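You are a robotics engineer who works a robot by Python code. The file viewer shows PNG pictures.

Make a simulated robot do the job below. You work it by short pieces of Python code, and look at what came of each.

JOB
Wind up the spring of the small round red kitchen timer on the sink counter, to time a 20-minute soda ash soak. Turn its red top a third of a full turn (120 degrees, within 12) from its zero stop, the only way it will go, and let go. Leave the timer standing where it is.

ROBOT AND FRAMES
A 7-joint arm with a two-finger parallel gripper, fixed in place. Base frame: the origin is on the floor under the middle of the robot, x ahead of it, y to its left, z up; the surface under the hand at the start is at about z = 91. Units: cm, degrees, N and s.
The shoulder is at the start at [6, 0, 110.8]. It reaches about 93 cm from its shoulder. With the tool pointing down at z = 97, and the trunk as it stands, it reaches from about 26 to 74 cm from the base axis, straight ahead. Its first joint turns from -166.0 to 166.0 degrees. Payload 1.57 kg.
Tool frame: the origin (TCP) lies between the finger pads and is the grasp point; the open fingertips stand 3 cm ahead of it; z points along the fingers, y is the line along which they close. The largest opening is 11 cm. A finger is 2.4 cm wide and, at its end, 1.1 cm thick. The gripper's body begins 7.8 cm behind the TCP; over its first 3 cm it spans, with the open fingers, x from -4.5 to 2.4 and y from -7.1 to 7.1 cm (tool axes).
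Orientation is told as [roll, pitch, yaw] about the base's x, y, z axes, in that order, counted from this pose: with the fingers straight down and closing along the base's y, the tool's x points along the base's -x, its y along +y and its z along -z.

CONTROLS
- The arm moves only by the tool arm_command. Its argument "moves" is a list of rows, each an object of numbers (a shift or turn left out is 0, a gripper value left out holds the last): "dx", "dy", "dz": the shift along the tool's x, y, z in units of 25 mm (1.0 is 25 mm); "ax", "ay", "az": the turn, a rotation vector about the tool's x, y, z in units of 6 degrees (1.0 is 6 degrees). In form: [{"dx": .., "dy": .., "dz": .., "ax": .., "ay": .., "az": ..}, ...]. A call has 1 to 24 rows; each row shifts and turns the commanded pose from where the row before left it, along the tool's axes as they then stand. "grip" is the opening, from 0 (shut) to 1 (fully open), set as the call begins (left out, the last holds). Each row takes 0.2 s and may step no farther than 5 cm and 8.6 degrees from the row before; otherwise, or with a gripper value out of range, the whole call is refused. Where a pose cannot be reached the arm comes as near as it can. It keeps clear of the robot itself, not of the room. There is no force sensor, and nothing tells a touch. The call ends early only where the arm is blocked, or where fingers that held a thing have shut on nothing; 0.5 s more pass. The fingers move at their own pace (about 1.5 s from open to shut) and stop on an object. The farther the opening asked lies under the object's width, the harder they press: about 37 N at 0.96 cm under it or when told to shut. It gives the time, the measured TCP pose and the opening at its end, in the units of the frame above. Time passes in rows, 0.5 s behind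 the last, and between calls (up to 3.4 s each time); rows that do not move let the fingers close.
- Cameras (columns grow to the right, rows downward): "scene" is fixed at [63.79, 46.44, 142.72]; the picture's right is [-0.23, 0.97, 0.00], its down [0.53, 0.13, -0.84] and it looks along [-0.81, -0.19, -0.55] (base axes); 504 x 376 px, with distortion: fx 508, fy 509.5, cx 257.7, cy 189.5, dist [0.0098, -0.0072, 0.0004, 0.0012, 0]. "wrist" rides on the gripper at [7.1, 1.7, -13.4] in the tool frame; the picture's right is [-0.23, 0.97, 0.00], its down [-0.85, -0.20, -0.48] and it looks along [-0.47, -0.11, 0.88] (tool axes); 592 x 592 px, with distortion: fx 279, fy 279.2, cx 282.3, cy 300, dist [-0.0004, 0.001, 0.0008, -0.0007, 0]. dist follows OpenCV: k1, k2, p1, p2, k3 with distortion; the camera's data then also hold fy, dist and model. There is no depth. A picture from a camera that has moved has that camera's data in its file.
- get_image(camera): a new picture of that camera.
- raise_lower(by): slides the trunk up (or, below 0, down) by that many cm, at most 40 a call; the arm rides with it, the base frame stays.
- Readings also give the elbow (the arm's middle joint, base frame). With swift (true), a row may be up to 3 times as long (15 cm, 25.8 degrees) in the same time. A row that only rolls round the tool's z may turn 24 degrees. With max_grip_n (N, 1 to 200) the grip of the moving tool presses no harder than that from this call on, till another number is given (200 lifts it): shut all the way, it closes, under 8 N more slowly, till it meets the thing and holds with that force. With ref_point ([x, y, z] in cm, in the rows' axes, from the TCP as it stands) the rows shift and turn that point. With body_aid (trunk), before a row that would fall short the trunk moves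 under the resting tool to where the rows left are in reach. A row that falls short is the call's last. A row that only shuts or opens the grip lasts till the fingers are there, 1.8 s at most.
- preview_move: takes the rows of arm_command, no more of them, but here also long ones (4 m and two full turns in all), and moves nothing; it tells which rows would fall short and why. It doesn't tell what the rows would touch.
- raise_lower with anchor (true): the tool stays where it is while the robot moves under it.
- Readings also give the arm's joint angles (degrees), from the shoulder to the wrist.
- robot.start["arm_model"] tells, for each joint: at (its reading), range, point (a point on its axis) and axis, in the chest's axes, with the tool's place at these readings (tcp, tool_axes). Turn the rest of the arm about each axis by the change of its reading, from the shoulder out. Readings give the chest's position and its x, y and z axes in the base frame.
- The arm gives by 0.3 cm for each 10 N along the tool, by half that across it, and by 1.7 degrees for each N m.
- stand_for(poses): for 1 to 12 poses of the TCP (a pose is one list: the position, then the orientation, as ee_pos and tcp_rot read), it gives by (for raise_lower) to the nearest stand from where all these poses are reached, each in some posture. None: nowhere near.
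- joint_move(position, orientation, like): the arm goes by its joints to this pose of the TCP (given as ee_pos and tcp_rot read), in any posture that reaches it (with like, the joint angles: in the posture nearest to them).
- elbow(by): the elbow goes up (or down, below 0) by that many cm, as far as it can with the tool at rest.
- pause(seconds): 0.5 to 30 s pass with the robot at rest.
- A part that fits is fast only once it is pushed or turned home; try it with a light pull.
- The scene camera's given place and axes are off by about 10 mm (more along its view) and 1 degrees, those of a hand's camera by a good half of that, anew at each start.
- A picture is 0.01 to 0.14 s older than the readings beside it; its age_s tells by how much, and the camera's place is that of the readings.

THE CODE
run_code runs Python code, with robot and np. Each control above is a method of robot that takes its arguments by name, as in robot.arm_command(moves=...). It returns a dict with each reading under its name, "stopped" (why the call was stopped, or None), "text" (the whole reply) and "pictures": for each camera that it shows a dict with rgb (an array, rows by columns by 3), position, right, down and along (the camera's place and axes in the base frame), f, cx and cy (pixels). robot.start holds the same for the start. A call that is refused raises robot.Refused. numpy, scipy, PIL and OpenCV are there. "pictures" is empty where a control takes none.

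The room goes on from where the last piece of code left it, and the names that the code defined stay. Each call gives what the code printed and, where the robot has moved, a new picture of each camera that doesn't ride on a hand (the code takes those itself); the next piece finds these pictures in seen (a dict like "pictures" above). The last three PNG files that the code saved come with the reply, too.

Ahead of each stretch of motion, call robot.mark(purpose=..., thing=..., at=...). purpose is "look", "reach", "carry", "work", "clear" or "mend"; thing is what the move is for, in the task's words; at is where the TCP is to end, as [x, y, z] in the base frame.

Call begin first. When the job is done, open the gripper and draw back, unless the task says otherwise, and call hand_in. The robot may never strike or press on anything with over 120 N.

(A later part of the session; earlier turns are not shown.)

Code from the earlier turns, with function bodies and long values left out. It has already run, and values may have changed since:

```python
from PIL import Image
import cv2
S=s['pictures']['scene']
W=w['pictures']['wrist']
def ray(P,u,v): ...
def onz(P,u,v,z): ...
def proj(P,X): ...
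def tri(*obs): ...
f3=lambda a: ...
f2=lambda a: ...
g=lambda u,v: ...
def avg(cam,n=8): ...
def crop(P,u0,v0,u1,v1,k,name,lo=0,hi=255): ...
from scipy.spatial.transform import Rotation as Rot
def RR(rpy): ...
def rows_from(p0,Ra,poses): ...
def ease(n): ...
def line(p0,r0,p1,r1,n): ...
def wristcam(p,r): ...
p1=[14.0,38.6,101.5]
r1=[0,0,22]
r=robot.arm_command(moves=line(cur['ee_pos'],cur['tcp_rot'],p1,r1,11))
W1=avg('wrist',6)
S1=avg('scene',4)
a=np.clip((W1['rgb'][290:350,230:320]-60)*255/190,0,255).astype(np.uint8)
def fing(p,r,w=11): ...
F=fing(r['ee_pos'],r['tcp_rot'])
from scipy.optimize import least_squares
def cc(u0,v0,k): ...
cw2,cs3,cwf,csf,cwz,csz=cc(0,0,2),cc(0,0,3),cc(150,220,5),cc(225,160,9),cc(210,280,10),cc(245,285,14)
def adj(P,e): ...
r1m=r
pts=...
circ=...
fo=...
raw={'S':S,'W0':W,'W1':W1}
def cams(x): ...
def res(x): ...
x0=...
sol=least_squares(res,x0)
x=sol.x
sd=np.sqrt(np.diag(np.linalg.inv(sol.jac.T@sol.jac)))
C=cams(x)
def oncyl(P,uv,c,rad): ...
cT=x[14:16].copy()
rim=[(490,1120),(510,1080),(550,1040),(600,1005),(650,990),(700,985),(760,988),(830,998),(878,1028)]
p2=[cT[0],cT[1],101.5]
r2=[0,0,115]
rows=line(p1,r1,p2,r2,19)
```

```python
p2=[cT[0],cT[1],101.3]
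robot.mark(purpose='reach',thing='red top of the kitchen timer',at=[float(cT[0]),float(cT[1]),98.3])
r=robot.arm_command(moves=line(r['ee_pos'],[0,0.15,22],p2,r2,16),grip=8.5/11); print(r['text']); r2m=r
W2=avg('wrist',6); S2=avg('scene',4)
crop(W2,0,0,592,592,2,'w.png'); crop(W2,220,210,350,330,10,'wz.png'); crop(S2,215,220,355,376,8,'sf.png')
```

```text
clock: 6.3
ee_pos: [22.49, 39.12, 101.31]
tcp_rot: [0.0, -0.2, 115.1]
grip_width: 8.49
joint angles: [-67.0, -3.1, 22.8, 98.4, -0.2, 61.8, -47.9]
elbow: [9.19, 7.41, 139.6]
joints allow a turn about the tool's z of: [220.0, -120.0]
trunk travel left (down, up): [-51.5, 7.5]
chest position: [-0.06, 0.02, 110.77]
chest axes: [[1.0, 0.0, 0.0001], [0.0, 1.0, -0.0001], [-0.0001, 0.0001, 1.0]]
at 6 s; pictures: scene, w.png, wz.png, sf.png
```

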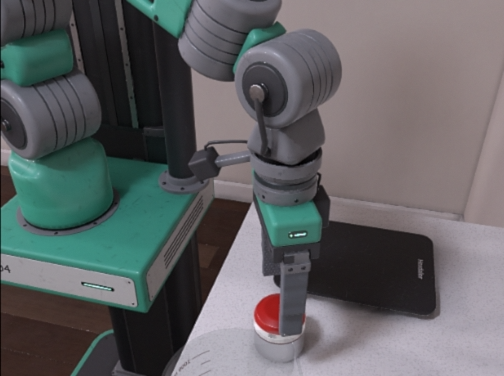

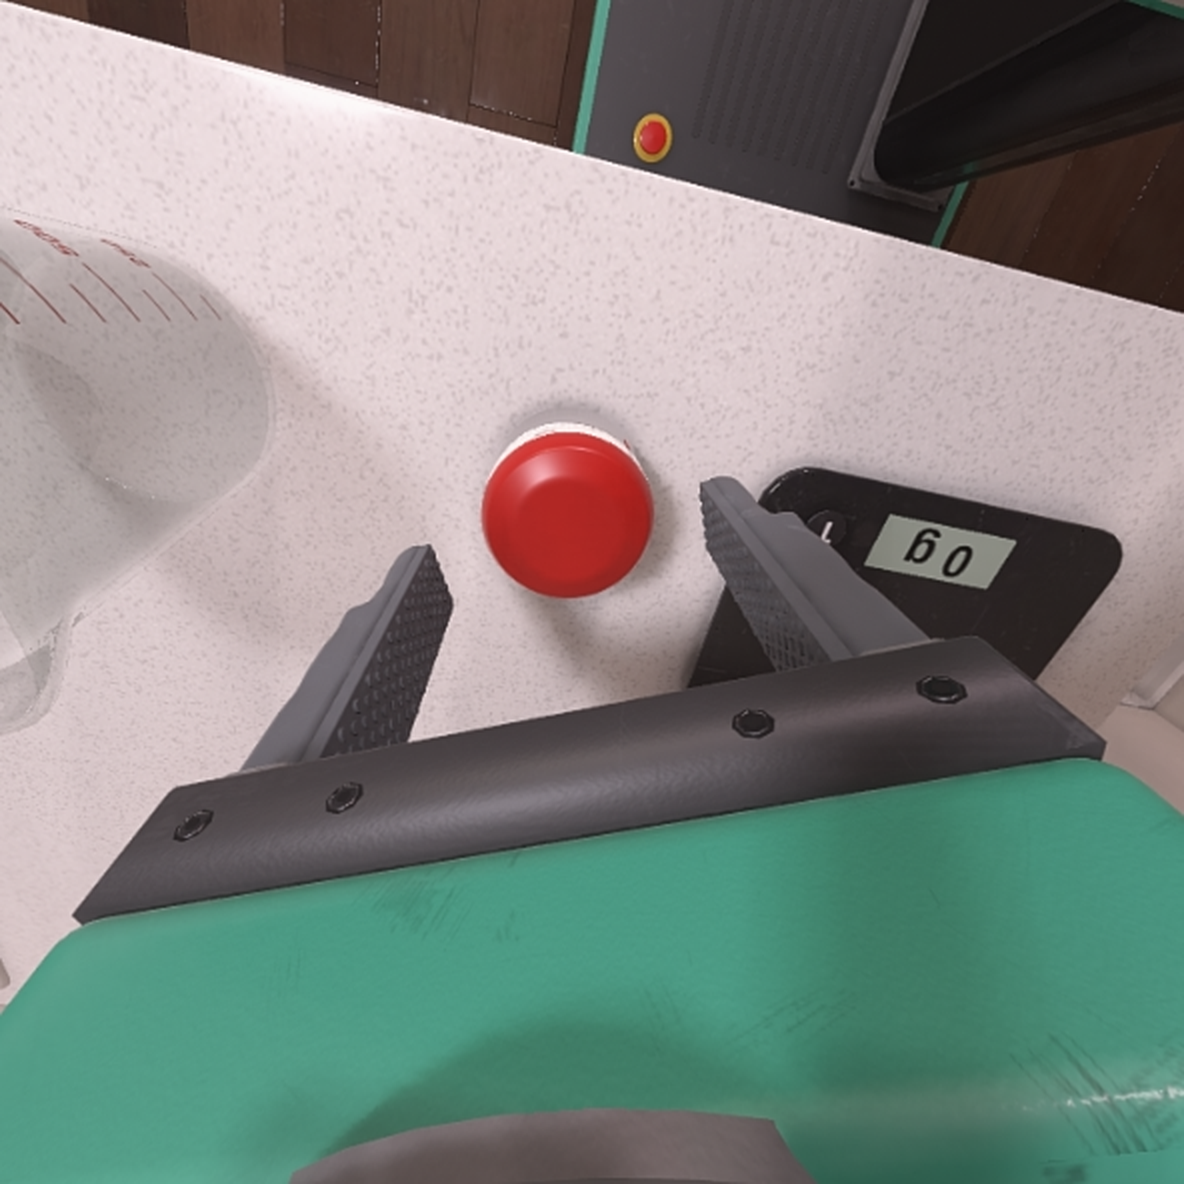

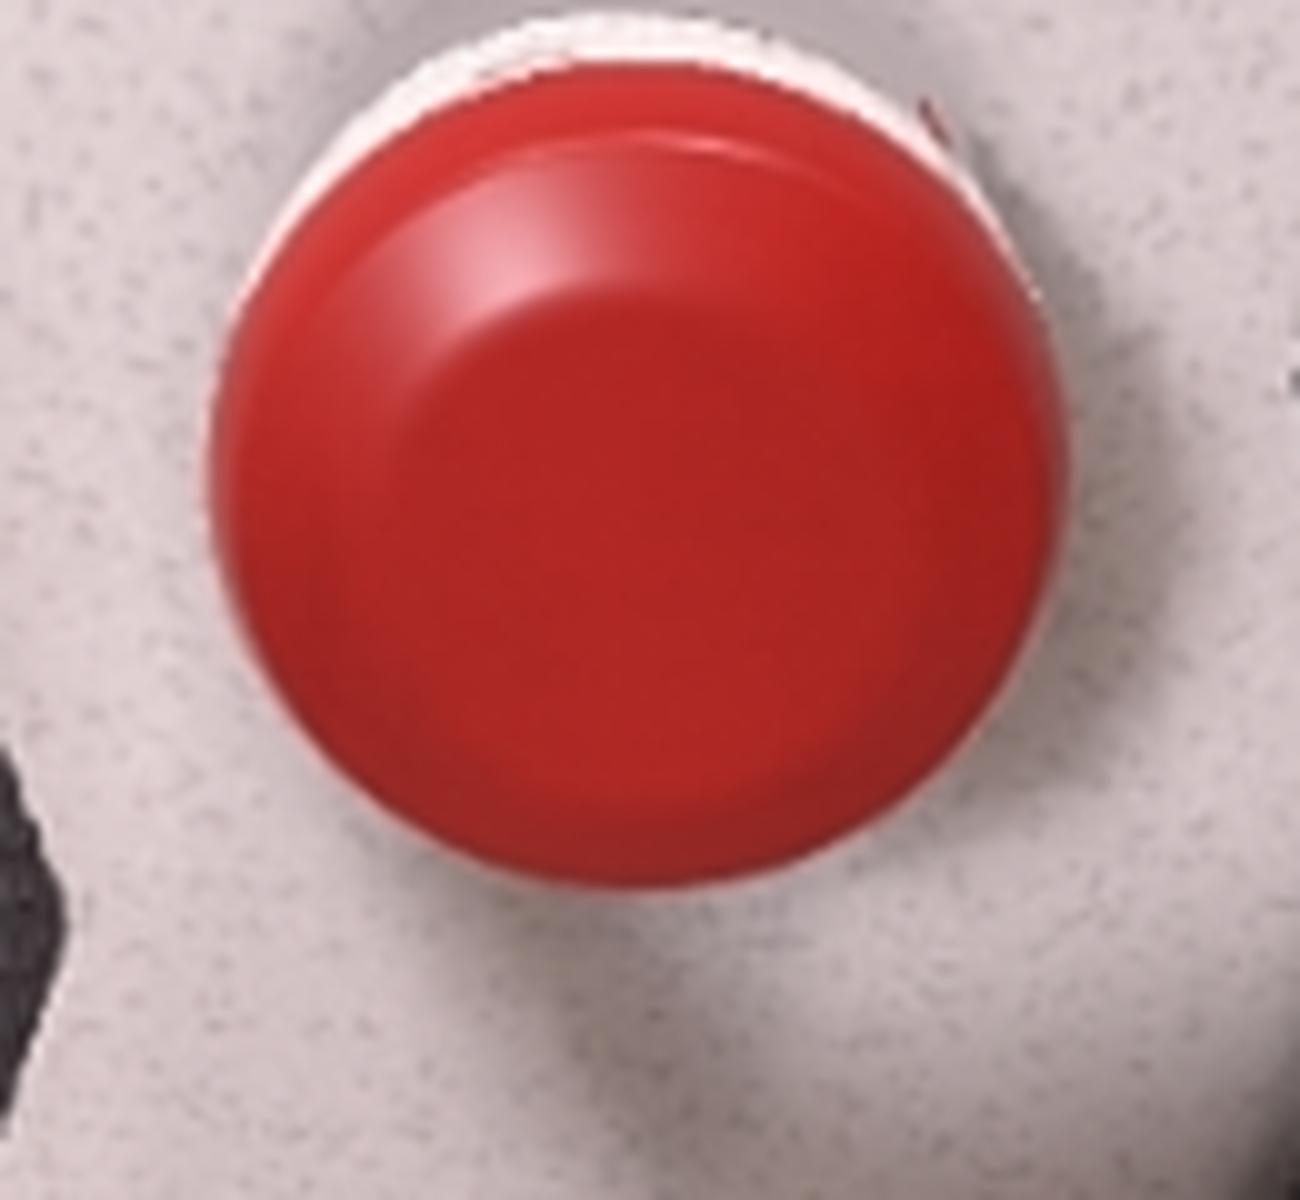

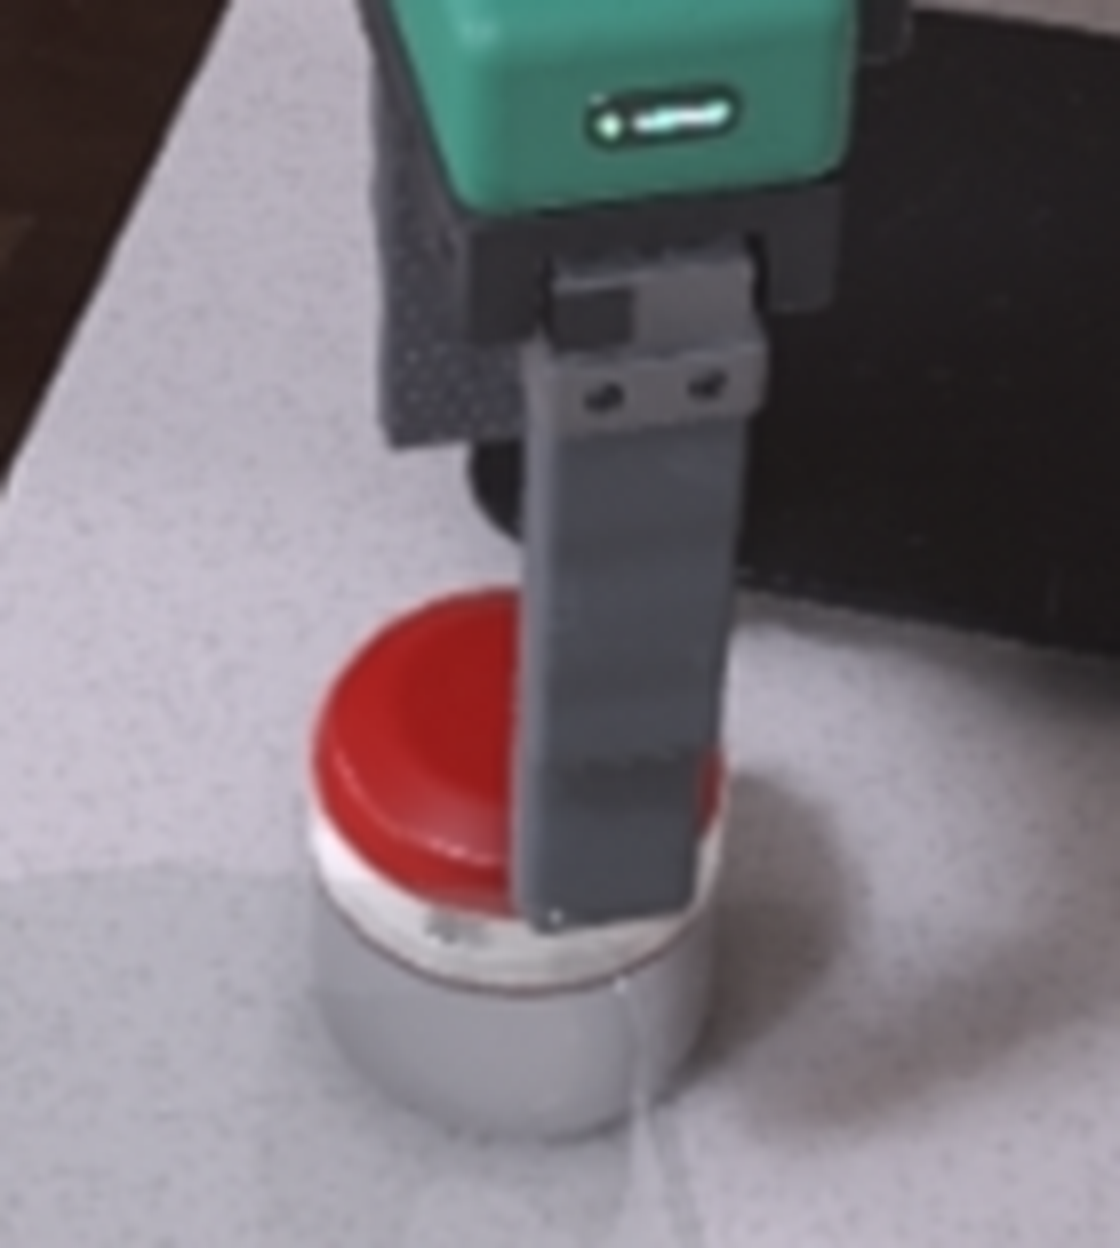

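```python
cz2=cc(220,210,10);cs2=cc(215,220,8)
raw['W2']=W2
circ[2]+=[('W2',cz2(*p)) for p in[(300,225),(380,148),(480,90),(560,66),(640,60),(740,70),(830,104),(920,158),(990,235)]]
circ[1]+=[('W2',cz2(*p)) for p in[(400,95),(500,35),(620,10),(720,20),(820,55)]]
for i,p in enumerate([(1017,540),(988,589),(864,564),(891,515)]): pts[i].append(('W2',cw2(*p)))
fo+=[('S',r2m,1,4.25/5.5,cs2(392,450)),('W2',r2m,1,-4.25/5.5,cw2(430,545)),('W2',r2m,-1,-4.25/5.5,cw2(453,602)),('W2',r2m,1,4.25/5.5,cw2(700,484)),('W2',r2m,-1,4.25/5.5,cw2(707,545))]
sol=least_squares(res,x);x=sol.x;sd=np.sqrt(np.diag(np.linalg.inv(sol.jac.T@sol.jac)))
print(x[:6],x[6:12],x[12:21],sd[12:21],2*sol.cost,len(sol.fun)-len(x));C=cams(x)
def fitc(X):
    s=np.linalg.lstsq(np.c_[2*X[:,:2],np.ones(len(X))],(X[:,:2]**2).sum(1),rcond=None)[0];return s[:2],np.sqrt(s[2]+s[:2]@s[:2])
out=[(212,480),(250,640),(340,770),(480,862),(640,890),(800,860),(930,775),(1030,630),(1068,470),(650,135),(800,168),(470,178)]
for z in(96.8,97.1,97.4):print(z,fitc(np.array([onz(C['W2'],*cz2(*p),z) for p in out])))
X=onz(C['W2'],*cz2(935,122),94.1);print(X,np.degrees(np.arctan2(*(X[:2]-x[14:16])[::-1]))%360)
```

```text
[ 0.43  1.08 -0.09 -0.04 -0.91 -0.45] [-0.09  0.23 -0.1  -0.49  0.14  0.19] [ 1.09  2.99 22.53 38.94 91.1  94.45 95.99  2.94  3.  ] [0.02 0.1  0.03 0.03 0.2  0.14 0.13 0.09 0.04] 86.25556766828913 101
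96.8 (array([22.53, 39.02]), np.float64(2.8156918210965034))
97.1 (array([22.56, 38.9 ]), np.float64(2.768959105256137))
97.4 (array([22.59, 38.78]), np.float64(2.7222263894162295))
[20.83 36.41 94.1 ] 236.1389349328501
at 6 s; pictures: none, as the robot has not moved
```

```python
cT=np.array([22.54,38.93]); p3=[22.54,38.93,98.0]
robot.mark(purpose='reach',thing='red top of the kitchen timer',at=p3)
r=robot.arm_command(moves=line([22.48,39.08,101.29],[0,-0.1,115.05],p3,[0,0,115],4)); print(r['text'])
r=robot.arm_command(moves=[{'dz':0}],grip=0,max_grip_n=25); print(r['text']); r3m=r
W3=avg('wrist',6); S3=avg('scene',4)
crop(W3,200,215,380,360,7,'wz.png'); crop(S3,215,240,355,376,8,'sf.png')
```

```text
clock: 7.5
ee_pos: [22.57, 38.84, 98.1]
tcp_rot: [0.0, -0.2, 115.0]
grip_width: 8.49
joint angles: [-66.9, -1.7, 25.0, 99.7, -0.1, 57.0, -48.0]
elbow: [9.47, 8.47, 139.08]
joints allow a turn about the tool's z of: [220.0, -120.0]
trunk travel left (down, up): [-51.5, 7.5]
chest position: [-0.05, 0.02, 110.77]
chest axes: [[1.0, 0.0, 0.0], [0.0, 1.0, -0.0001], [0.0, 0.0001, 1.0]]
clock: 9.1
ee_pos: [22.57, 38.88, 98.08]
tcp_rot: [0.0, -0.2, 115.0]
grip_width: 6.06
joint angles: [-66.9, -1.6, 25.0, 99.6, -0.1, 57.0, -48.0]
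elbow: [9.47, 8.47, 139.08]
joints allow a turn about the tool's z of: [220.0, -120.0]
trunk travel left (down, up): [-51.5, 7.5]
chest position: [-0.05, 0.02, 110.77]
chest axes: [[1.0, 0.0, 0.0], [0.0, 1.0, -0.0001], [0.0, 0.0001, 1.0]]
at 9 s; pictures: scene, wz.png, sf.png
```

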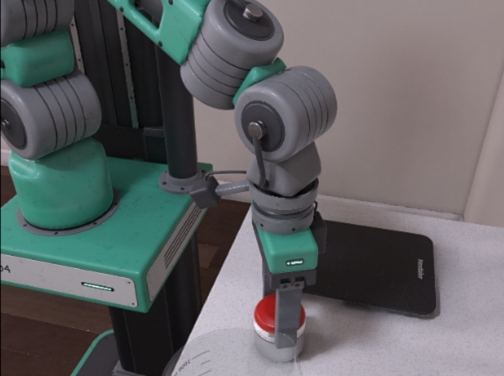

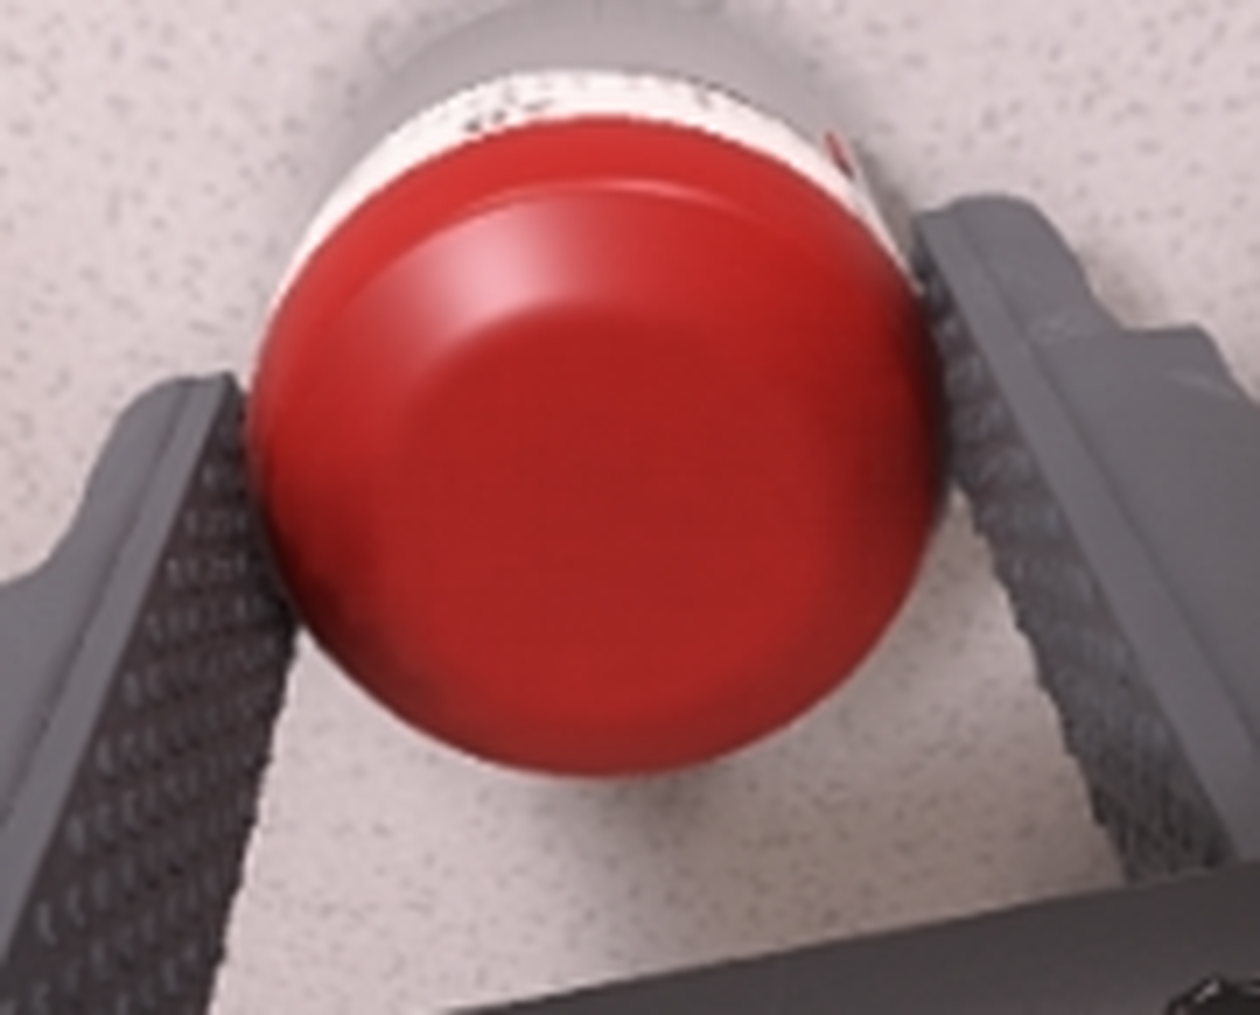

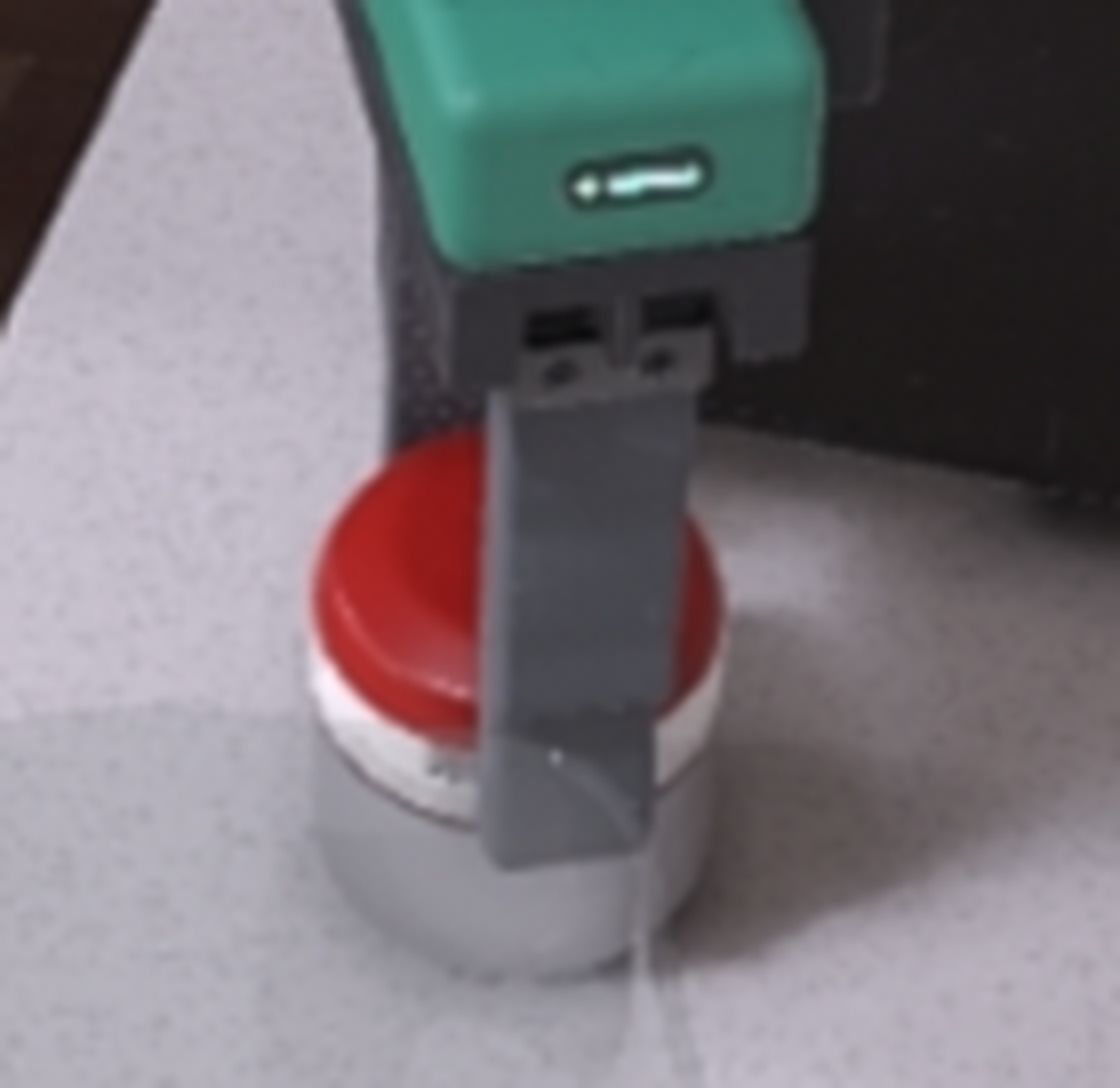

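```python
robot.mark(purpose='work',thing='red top of the kitchen timer',at=[22.55,38.9,97.9])
r=robot.arm_command(moves=[{'dz':0.1},{'az':1.0},{'az':1.5},{'az':1.5}]); print(r['text']); r4m=r
W4=avg('wrist',6); S4=avg('scene',4)
crop(W4,200,205,380,350,7,'wz.png'); crop(S4,215,240,355,376,8,'sf.png')
def unwrap(P,c=None,rad=3.05,z0=93,z1=96.5,a0=90,a1=360,k=5):
    c=cT if c is None else c
    A,Z=np.meshgrid(np.radians(np.arange(a0,a1,1/k)),np.linspace(z1,z0,240))
    uv=proj(P,np.stack([c[0]+rad*np.cos(A),c[1]+rad*np.sin(A),Z],-1).reshape(-1,3)).reshape(*A.shape,2).astype(np.float32)
    im=np.clip(cv2.remap(P['rgb'].astype(np.float32),uv[...,0],uv[...,1],cv2.INTER_CUBIC),0,255).astype(np.uint8)
    q=P['position'][:2]-c;im[(q[0]*np.cos(A)+q[1]*np.sin(A))<rad]=0
    for a in range(a0,a1,15):
        cv2.line(im,((a-a0)*k,228),((a-a0)*k,240),(0,0,255));cv2.putText(im,str(a),((a-a0)*k+2,236),0,.4,(0,80,255))
    return im
Image.fromarray(np.vstack([unwrap(adj(P,x[6:12])) for P in(W1,W3,W4)])).save('u.png')
```

```text
clock: 10.3
ee_pos: [22.37, 38.84, 97.97]
tcp_rot: [0.0, -0.1, 91.3]
grip_width: 6.06
joint angles: [-66.9, -1.6, 25.0, 99.5, -0.1, 57.0, -24.3]
elbow: [9.61, 8.39, 139.61]
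joints allow a turn about the tool's z of: [190.0, -140.0]
trunk travel left (down, up): [-51.5, 7.5]
chest position: [-0.07, -0.01, 110.77]
chest axes: [[1.0, 0.0, 0.0002], [0.0, 1.0, 0.0002], [-0.0002, -0.0002, 1.0]]
at 10 s; pictures: scene, wz.png, sf.png, u.png
```

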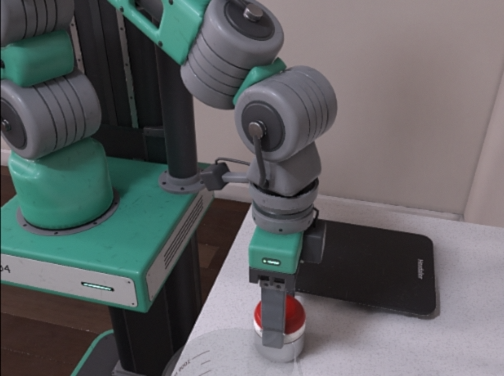

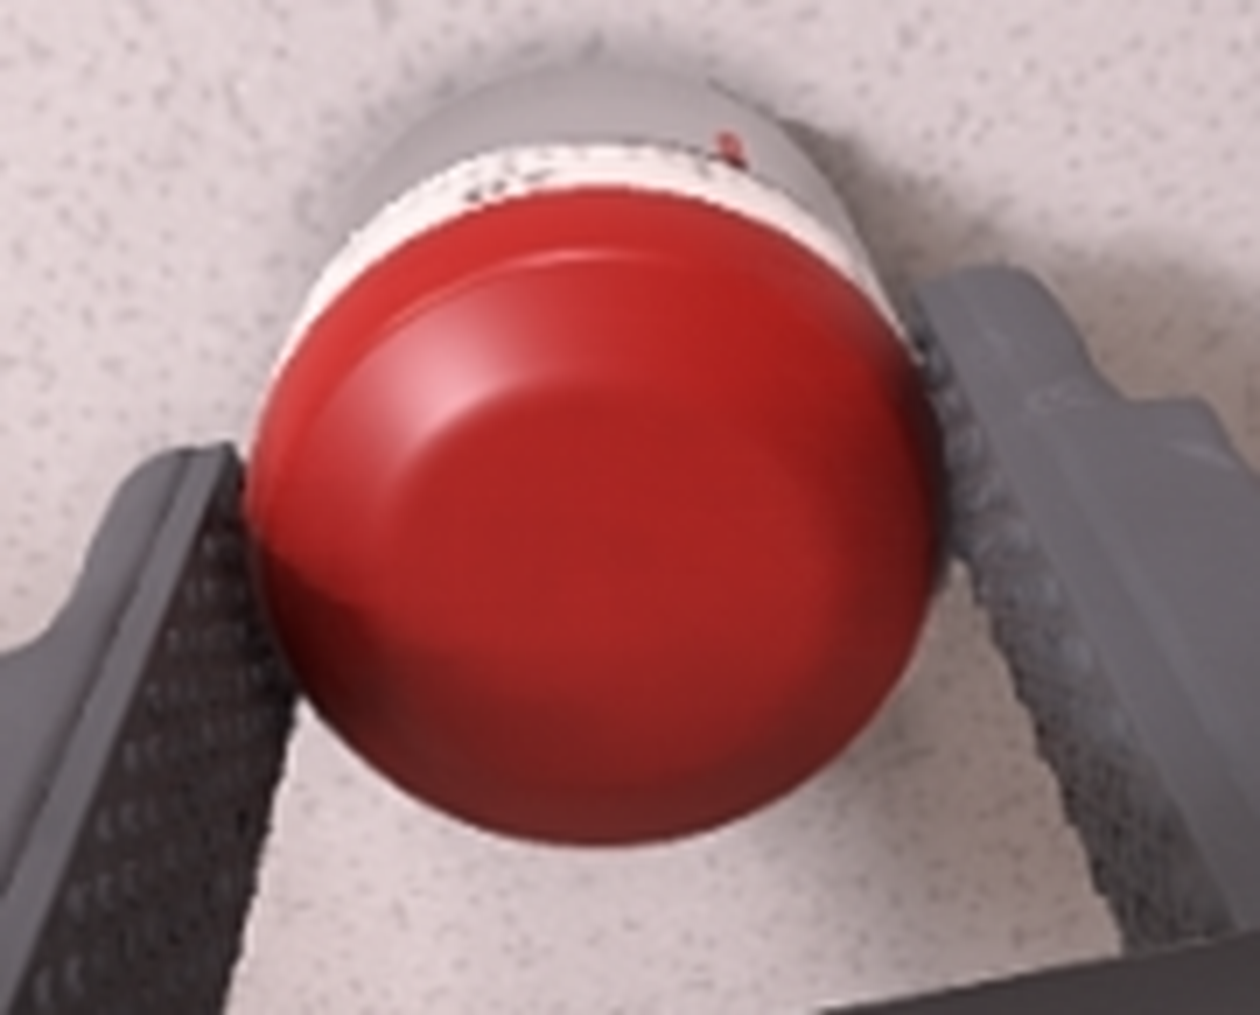

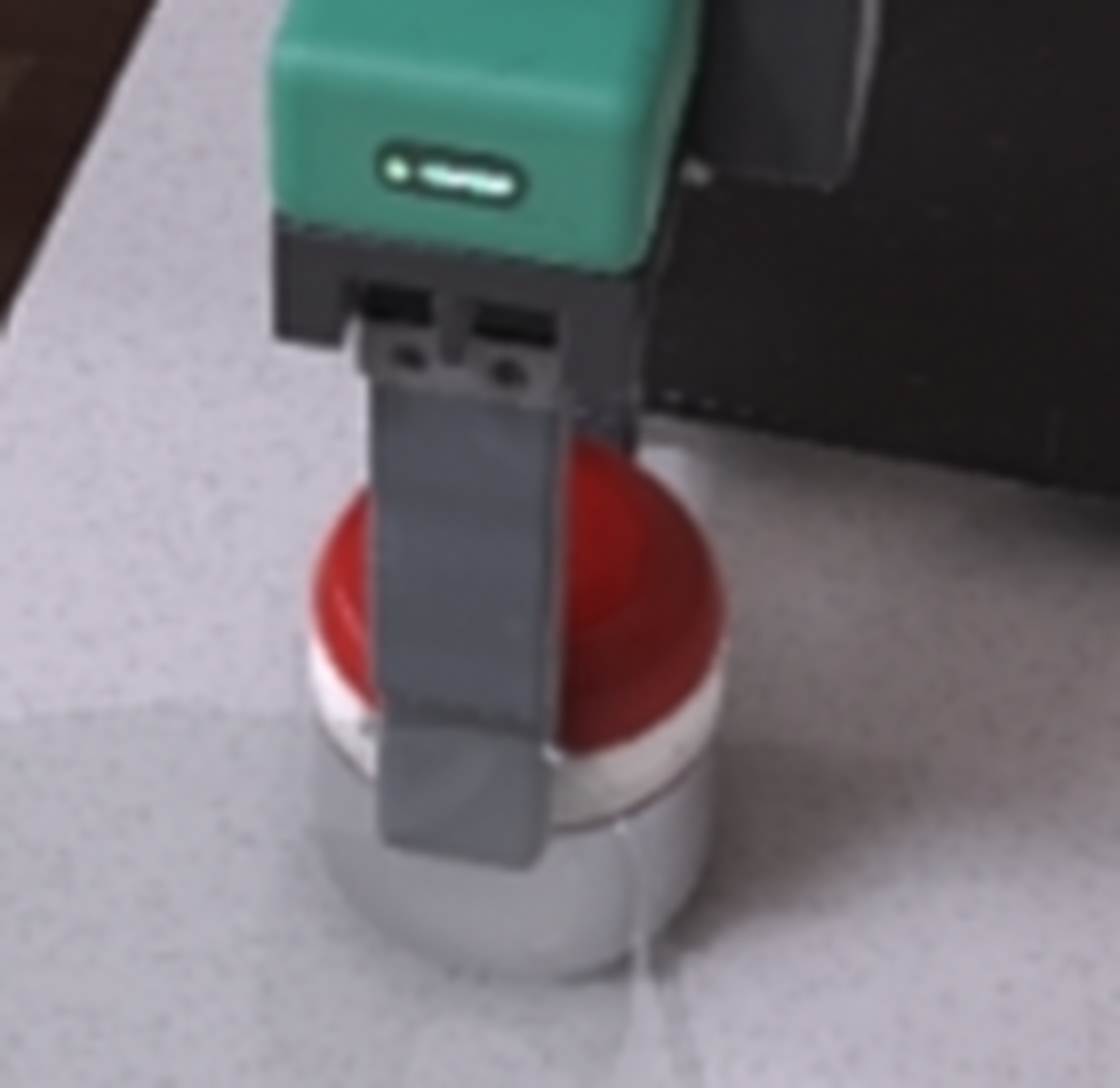

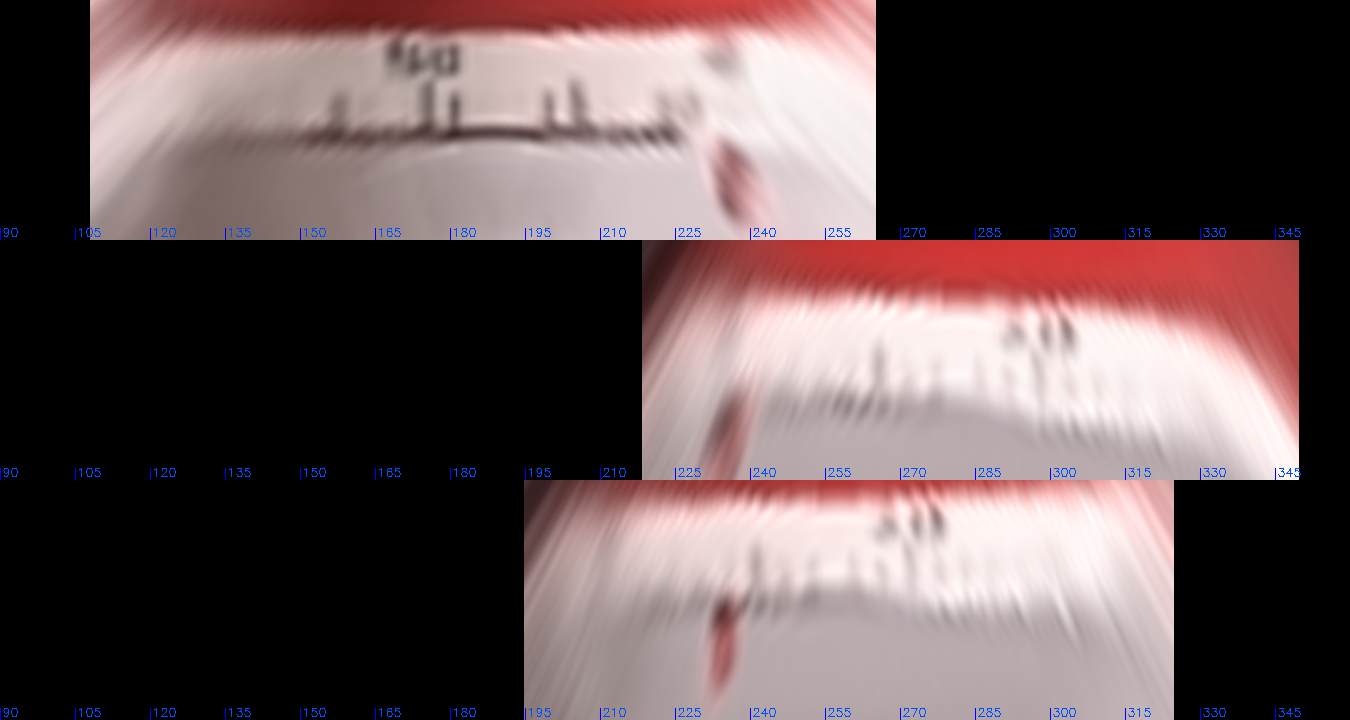

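```python
robot.mark(purpose='work',thing='red top of the kitchen timer',at=[22.55,38.9,97.9])
st=np.diff(np.r_[0,ease(9)])*97/6
r=robot.arm_command(moves=[{'az':float(a)} for a in st]); print(r['text']); r5m=r
W5=avg('wrist',6); S5=avg('scene',4)
crop(W5,200,205,380,350,7,'wz.png'); crop(S5,215,240,355,376,8,'sf.png')
Image.fromarray(np.vstack([unwrap(adj(P,x[6:12])) for P in(W1,W4,W5)])).save('u.png')
```

```text
clock: 12.4
ee_pos: [22.53, 39.02, 97.97]
tcp_rot: [0.1, -0.2, -6.2]
grip_width: 6.06
joint angles: [-67.0, -1.7, 25.2, 99.4, 0.2, 57.0, 73.0]
elbow: [9.61, 8.39, 139.61]
joints allow a turn about the tool's z of: [90.0, -240.0]
trunk travel left (down, up): [-51.5, 7.5]
chest position: [-0.07, 0.02, 110.77]
chest axes: [[1.0, 0.0, 0.0002], [0.0, 1.0, -0.0001], [-0.0002, 0.0001, 1.0]]
at 12 s; pictures: scene, wz.png, sf.png, u.png
```

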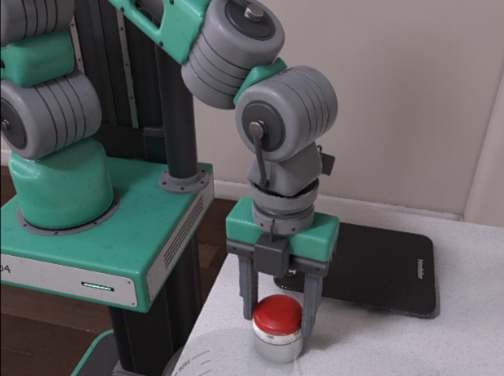

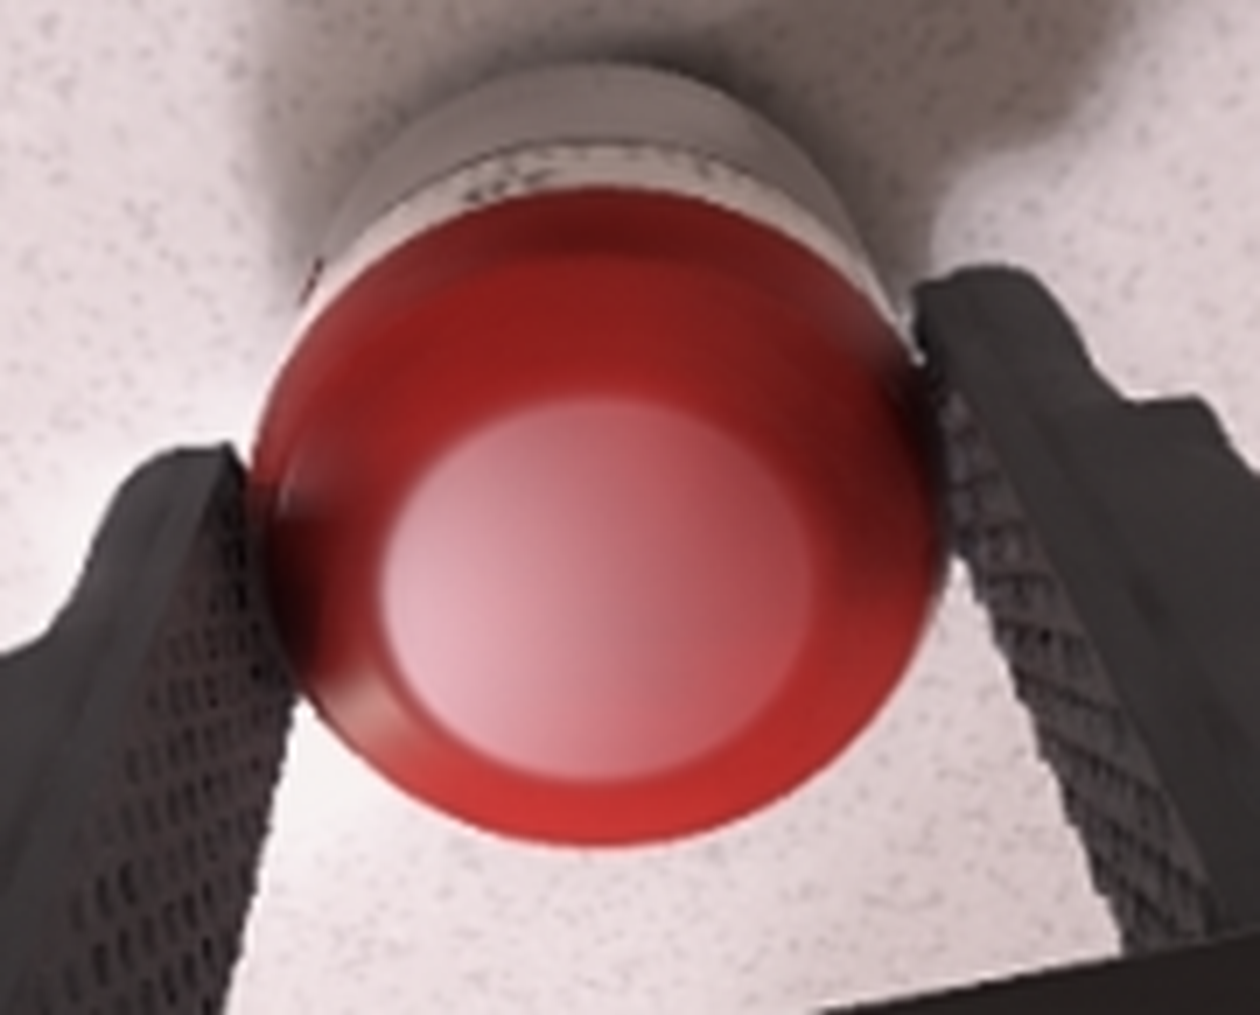

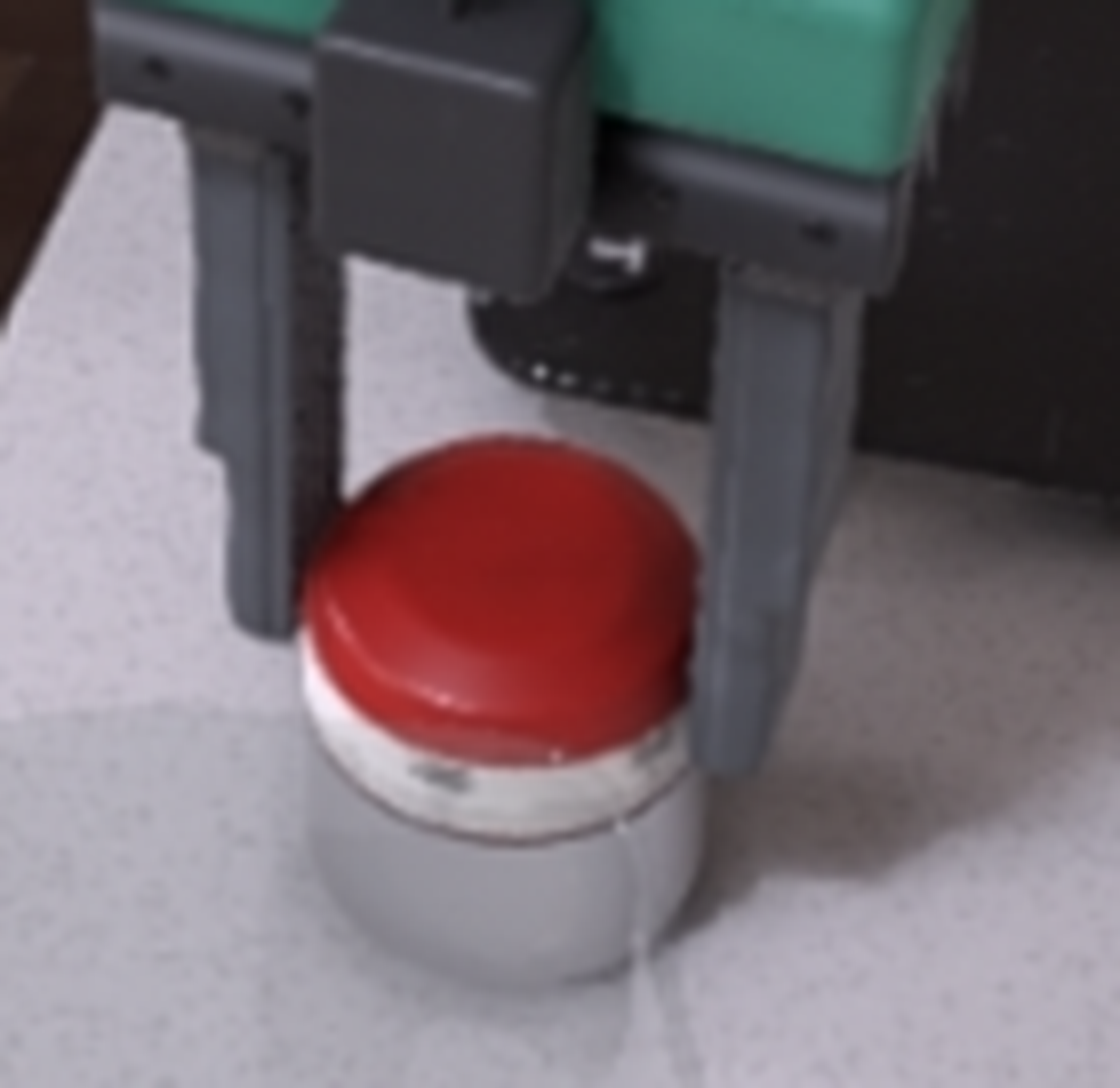

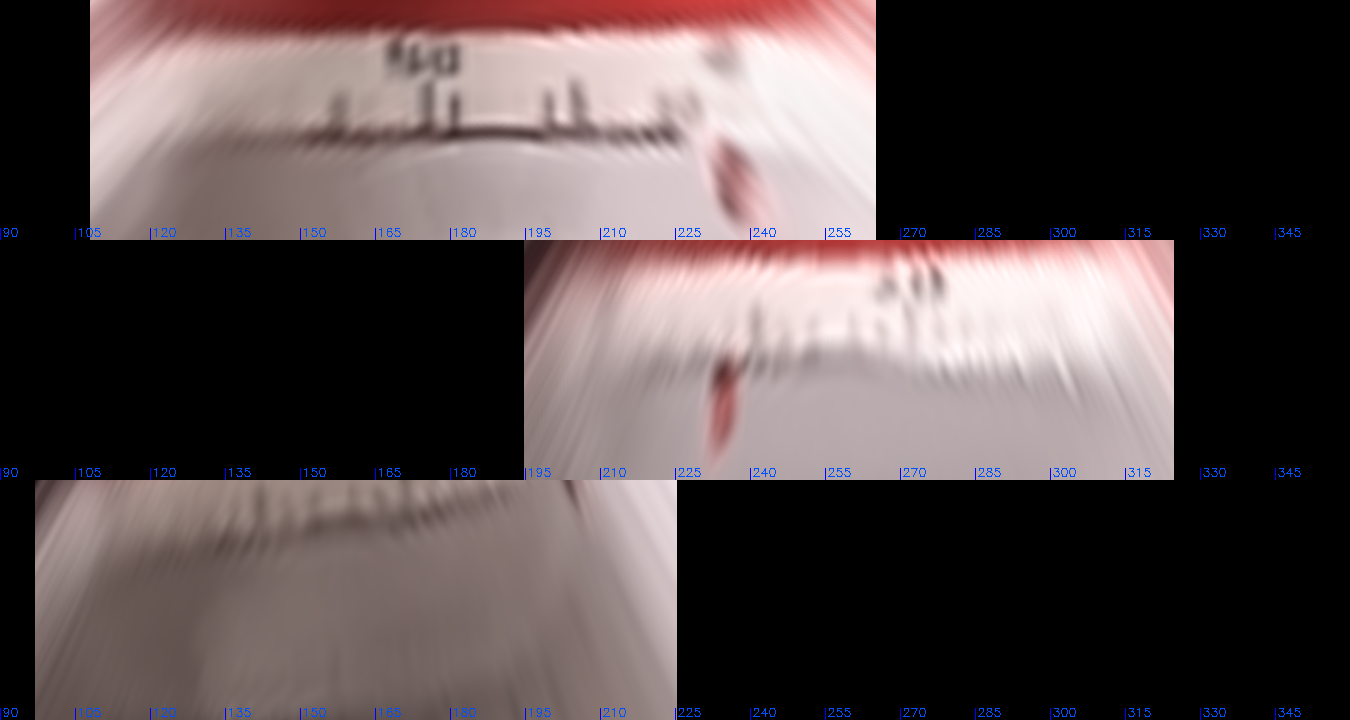

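```python
P4=adj(W4,x[6:12]);cz=cc(200,205,7)
# circle of the band's top edge, in the hand's frame (same in both pictures)
edge=[(285,370),(350,283),(440,222),(520,196),(600,186),(700,198),(790,238),(860,295),(905,350)]
X=np.array([onz(P4,*cz(*p),96.0) for p in edge]);print(fitc(X))
c4=least_squares(lambda c:np.linalg.norm(X[:,:2]-c,axis=1)-3.04,cT).x;print(c4)
for n,ps in dict(W3=[(828,203),(852,245)],W4=[(728,133),(738,168)],W5=[(320,259),(303,302)]).items():
    for p,z in zip(ps,(93.5,94.35)):
        X=onz(P4,*cz(*p),z);print(n,np.linalg.norm(X[:2]-c4),np.degrees(np.arctan2(*(X[:2]-c4)[::-1]))%360)
ims=[]
for P in(W3,W4,W5):
    Q=dict(P4);Q['rgb']=P['rgb'];ims.append(unwrap(Q,c4,rad=3.1))
Image.fromarray(np.vstack(ims)).save('u.png')
crop(W5,230,215,290,275,16,'wz.png')
```

```text
(array([22.53, 38.98]), np.float64(3.0299268211876282))
[22.53 38.99]
W3 3.0864653216316937 213.55896539575014
W3 3.0789530847575692 210.00500718349815
W4 3.095948236691881 235.1557559755575
W4 3.018208179197051 233.87206808157353
W5 3.104305055096078 315.4749078009461
W5 3.0918102593086734 318.3119254986228
at 12 s; pictures: u.png, wz.png
```

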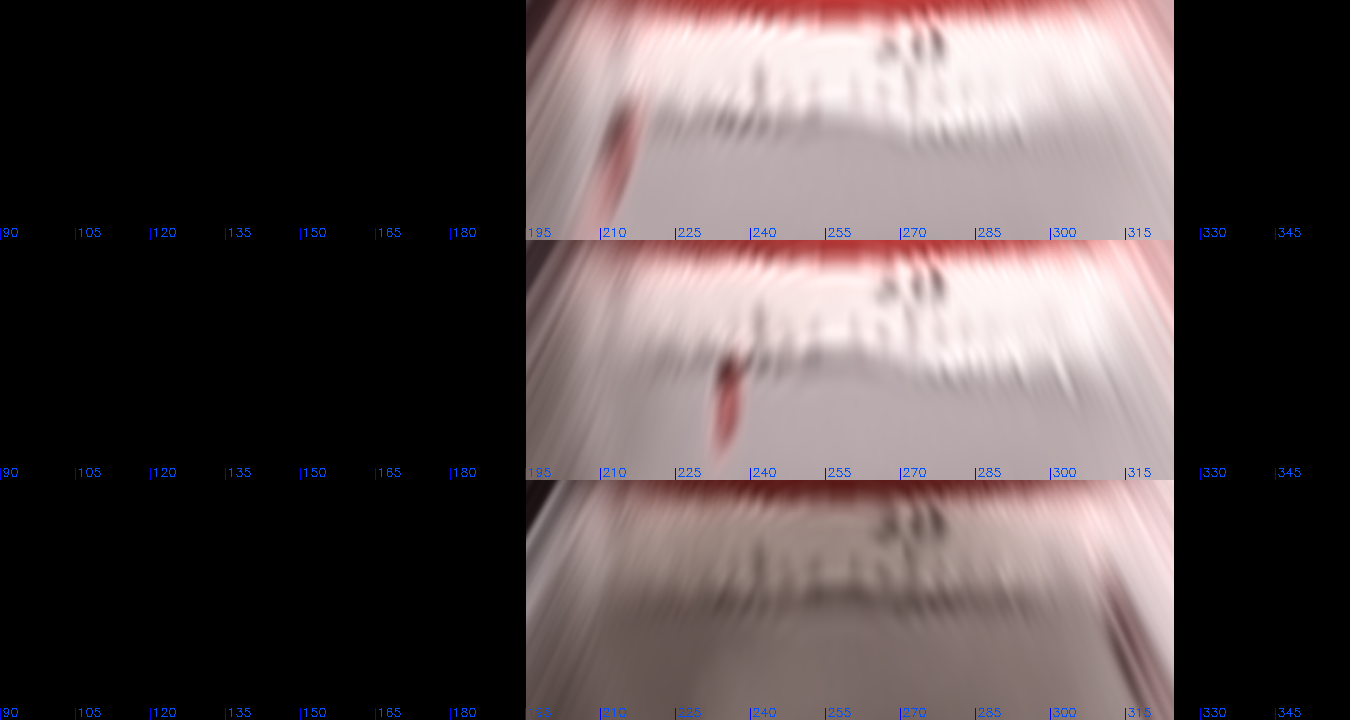

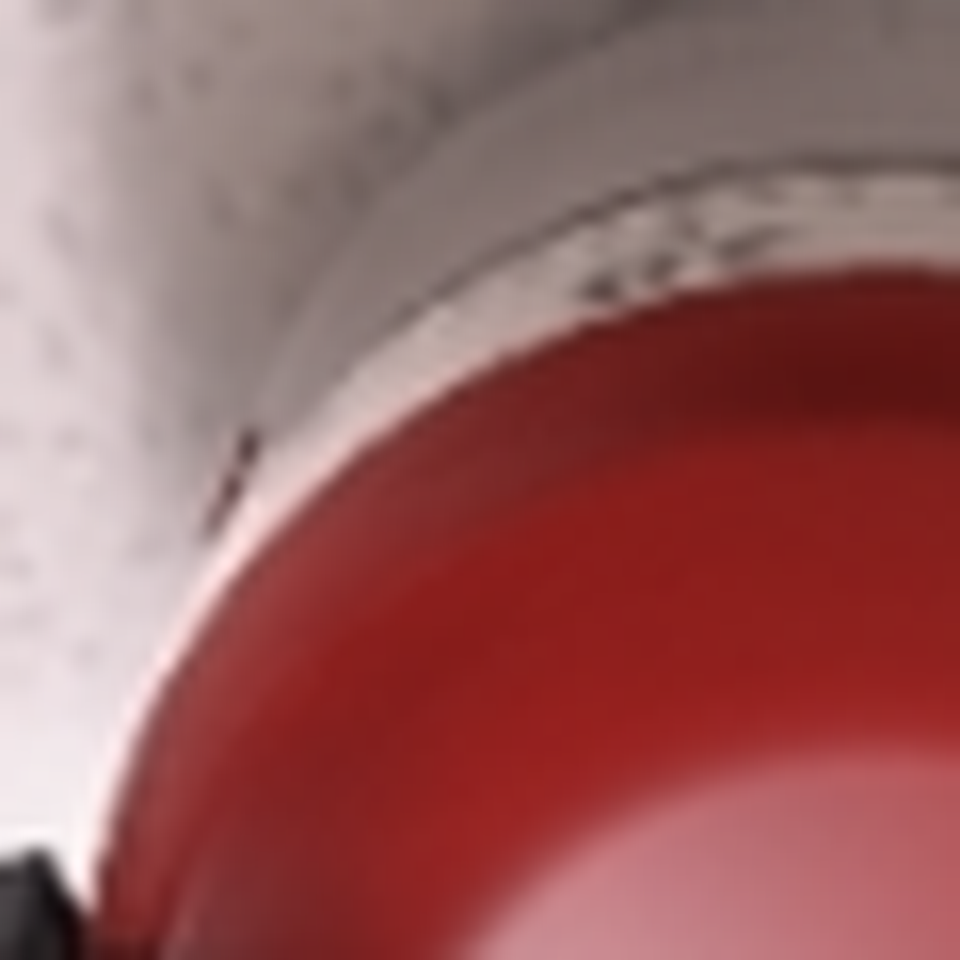

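```python
robot.mark(purpose='work',thing='red top of the kitchen timer',at=[22.55,38.9,97.8])
r=robot.arm_command(moves=[{'dz':0.15},{'az':0.6},{'az':1.0},{'az':1.0}]); print(r['text']); r6m=r
W6=avg('wrist',6); S6=avg('scene',4)
crop(W6,200,205,380,350,7,'wz.png'); crop(S6,215,240,355,376,8,'sf.png'); crop(W6,230,215,290,275,16,'wz2.png')
```

```text
clock: 13.5
ee_pos: [22.54, 39.04, 97.97]
tcp_rot: [0.0, -0.3, -21.6]
grip_width: 6.06
joint angles: [-67.0, -1.5, 25.2, 99.2, 0.3, 57.1, 88.4]
elbow: [9.74, 8.57, 138.92]
joints allow a turn about the tool's z of: [80.0, -260.0]
trunk travel left (down, up): [-51.5, 7.5]
chest position: [-0.08, -0.02, 110.76]
chest axes: [[1.0, 0.0002, 0.0003], [-0.0002, 1.0, 0.0003], [-0.0003, -0.0003, 1.0]]
at 13 s; pictures: scene, wz.png, sf.png, wz2.png
```

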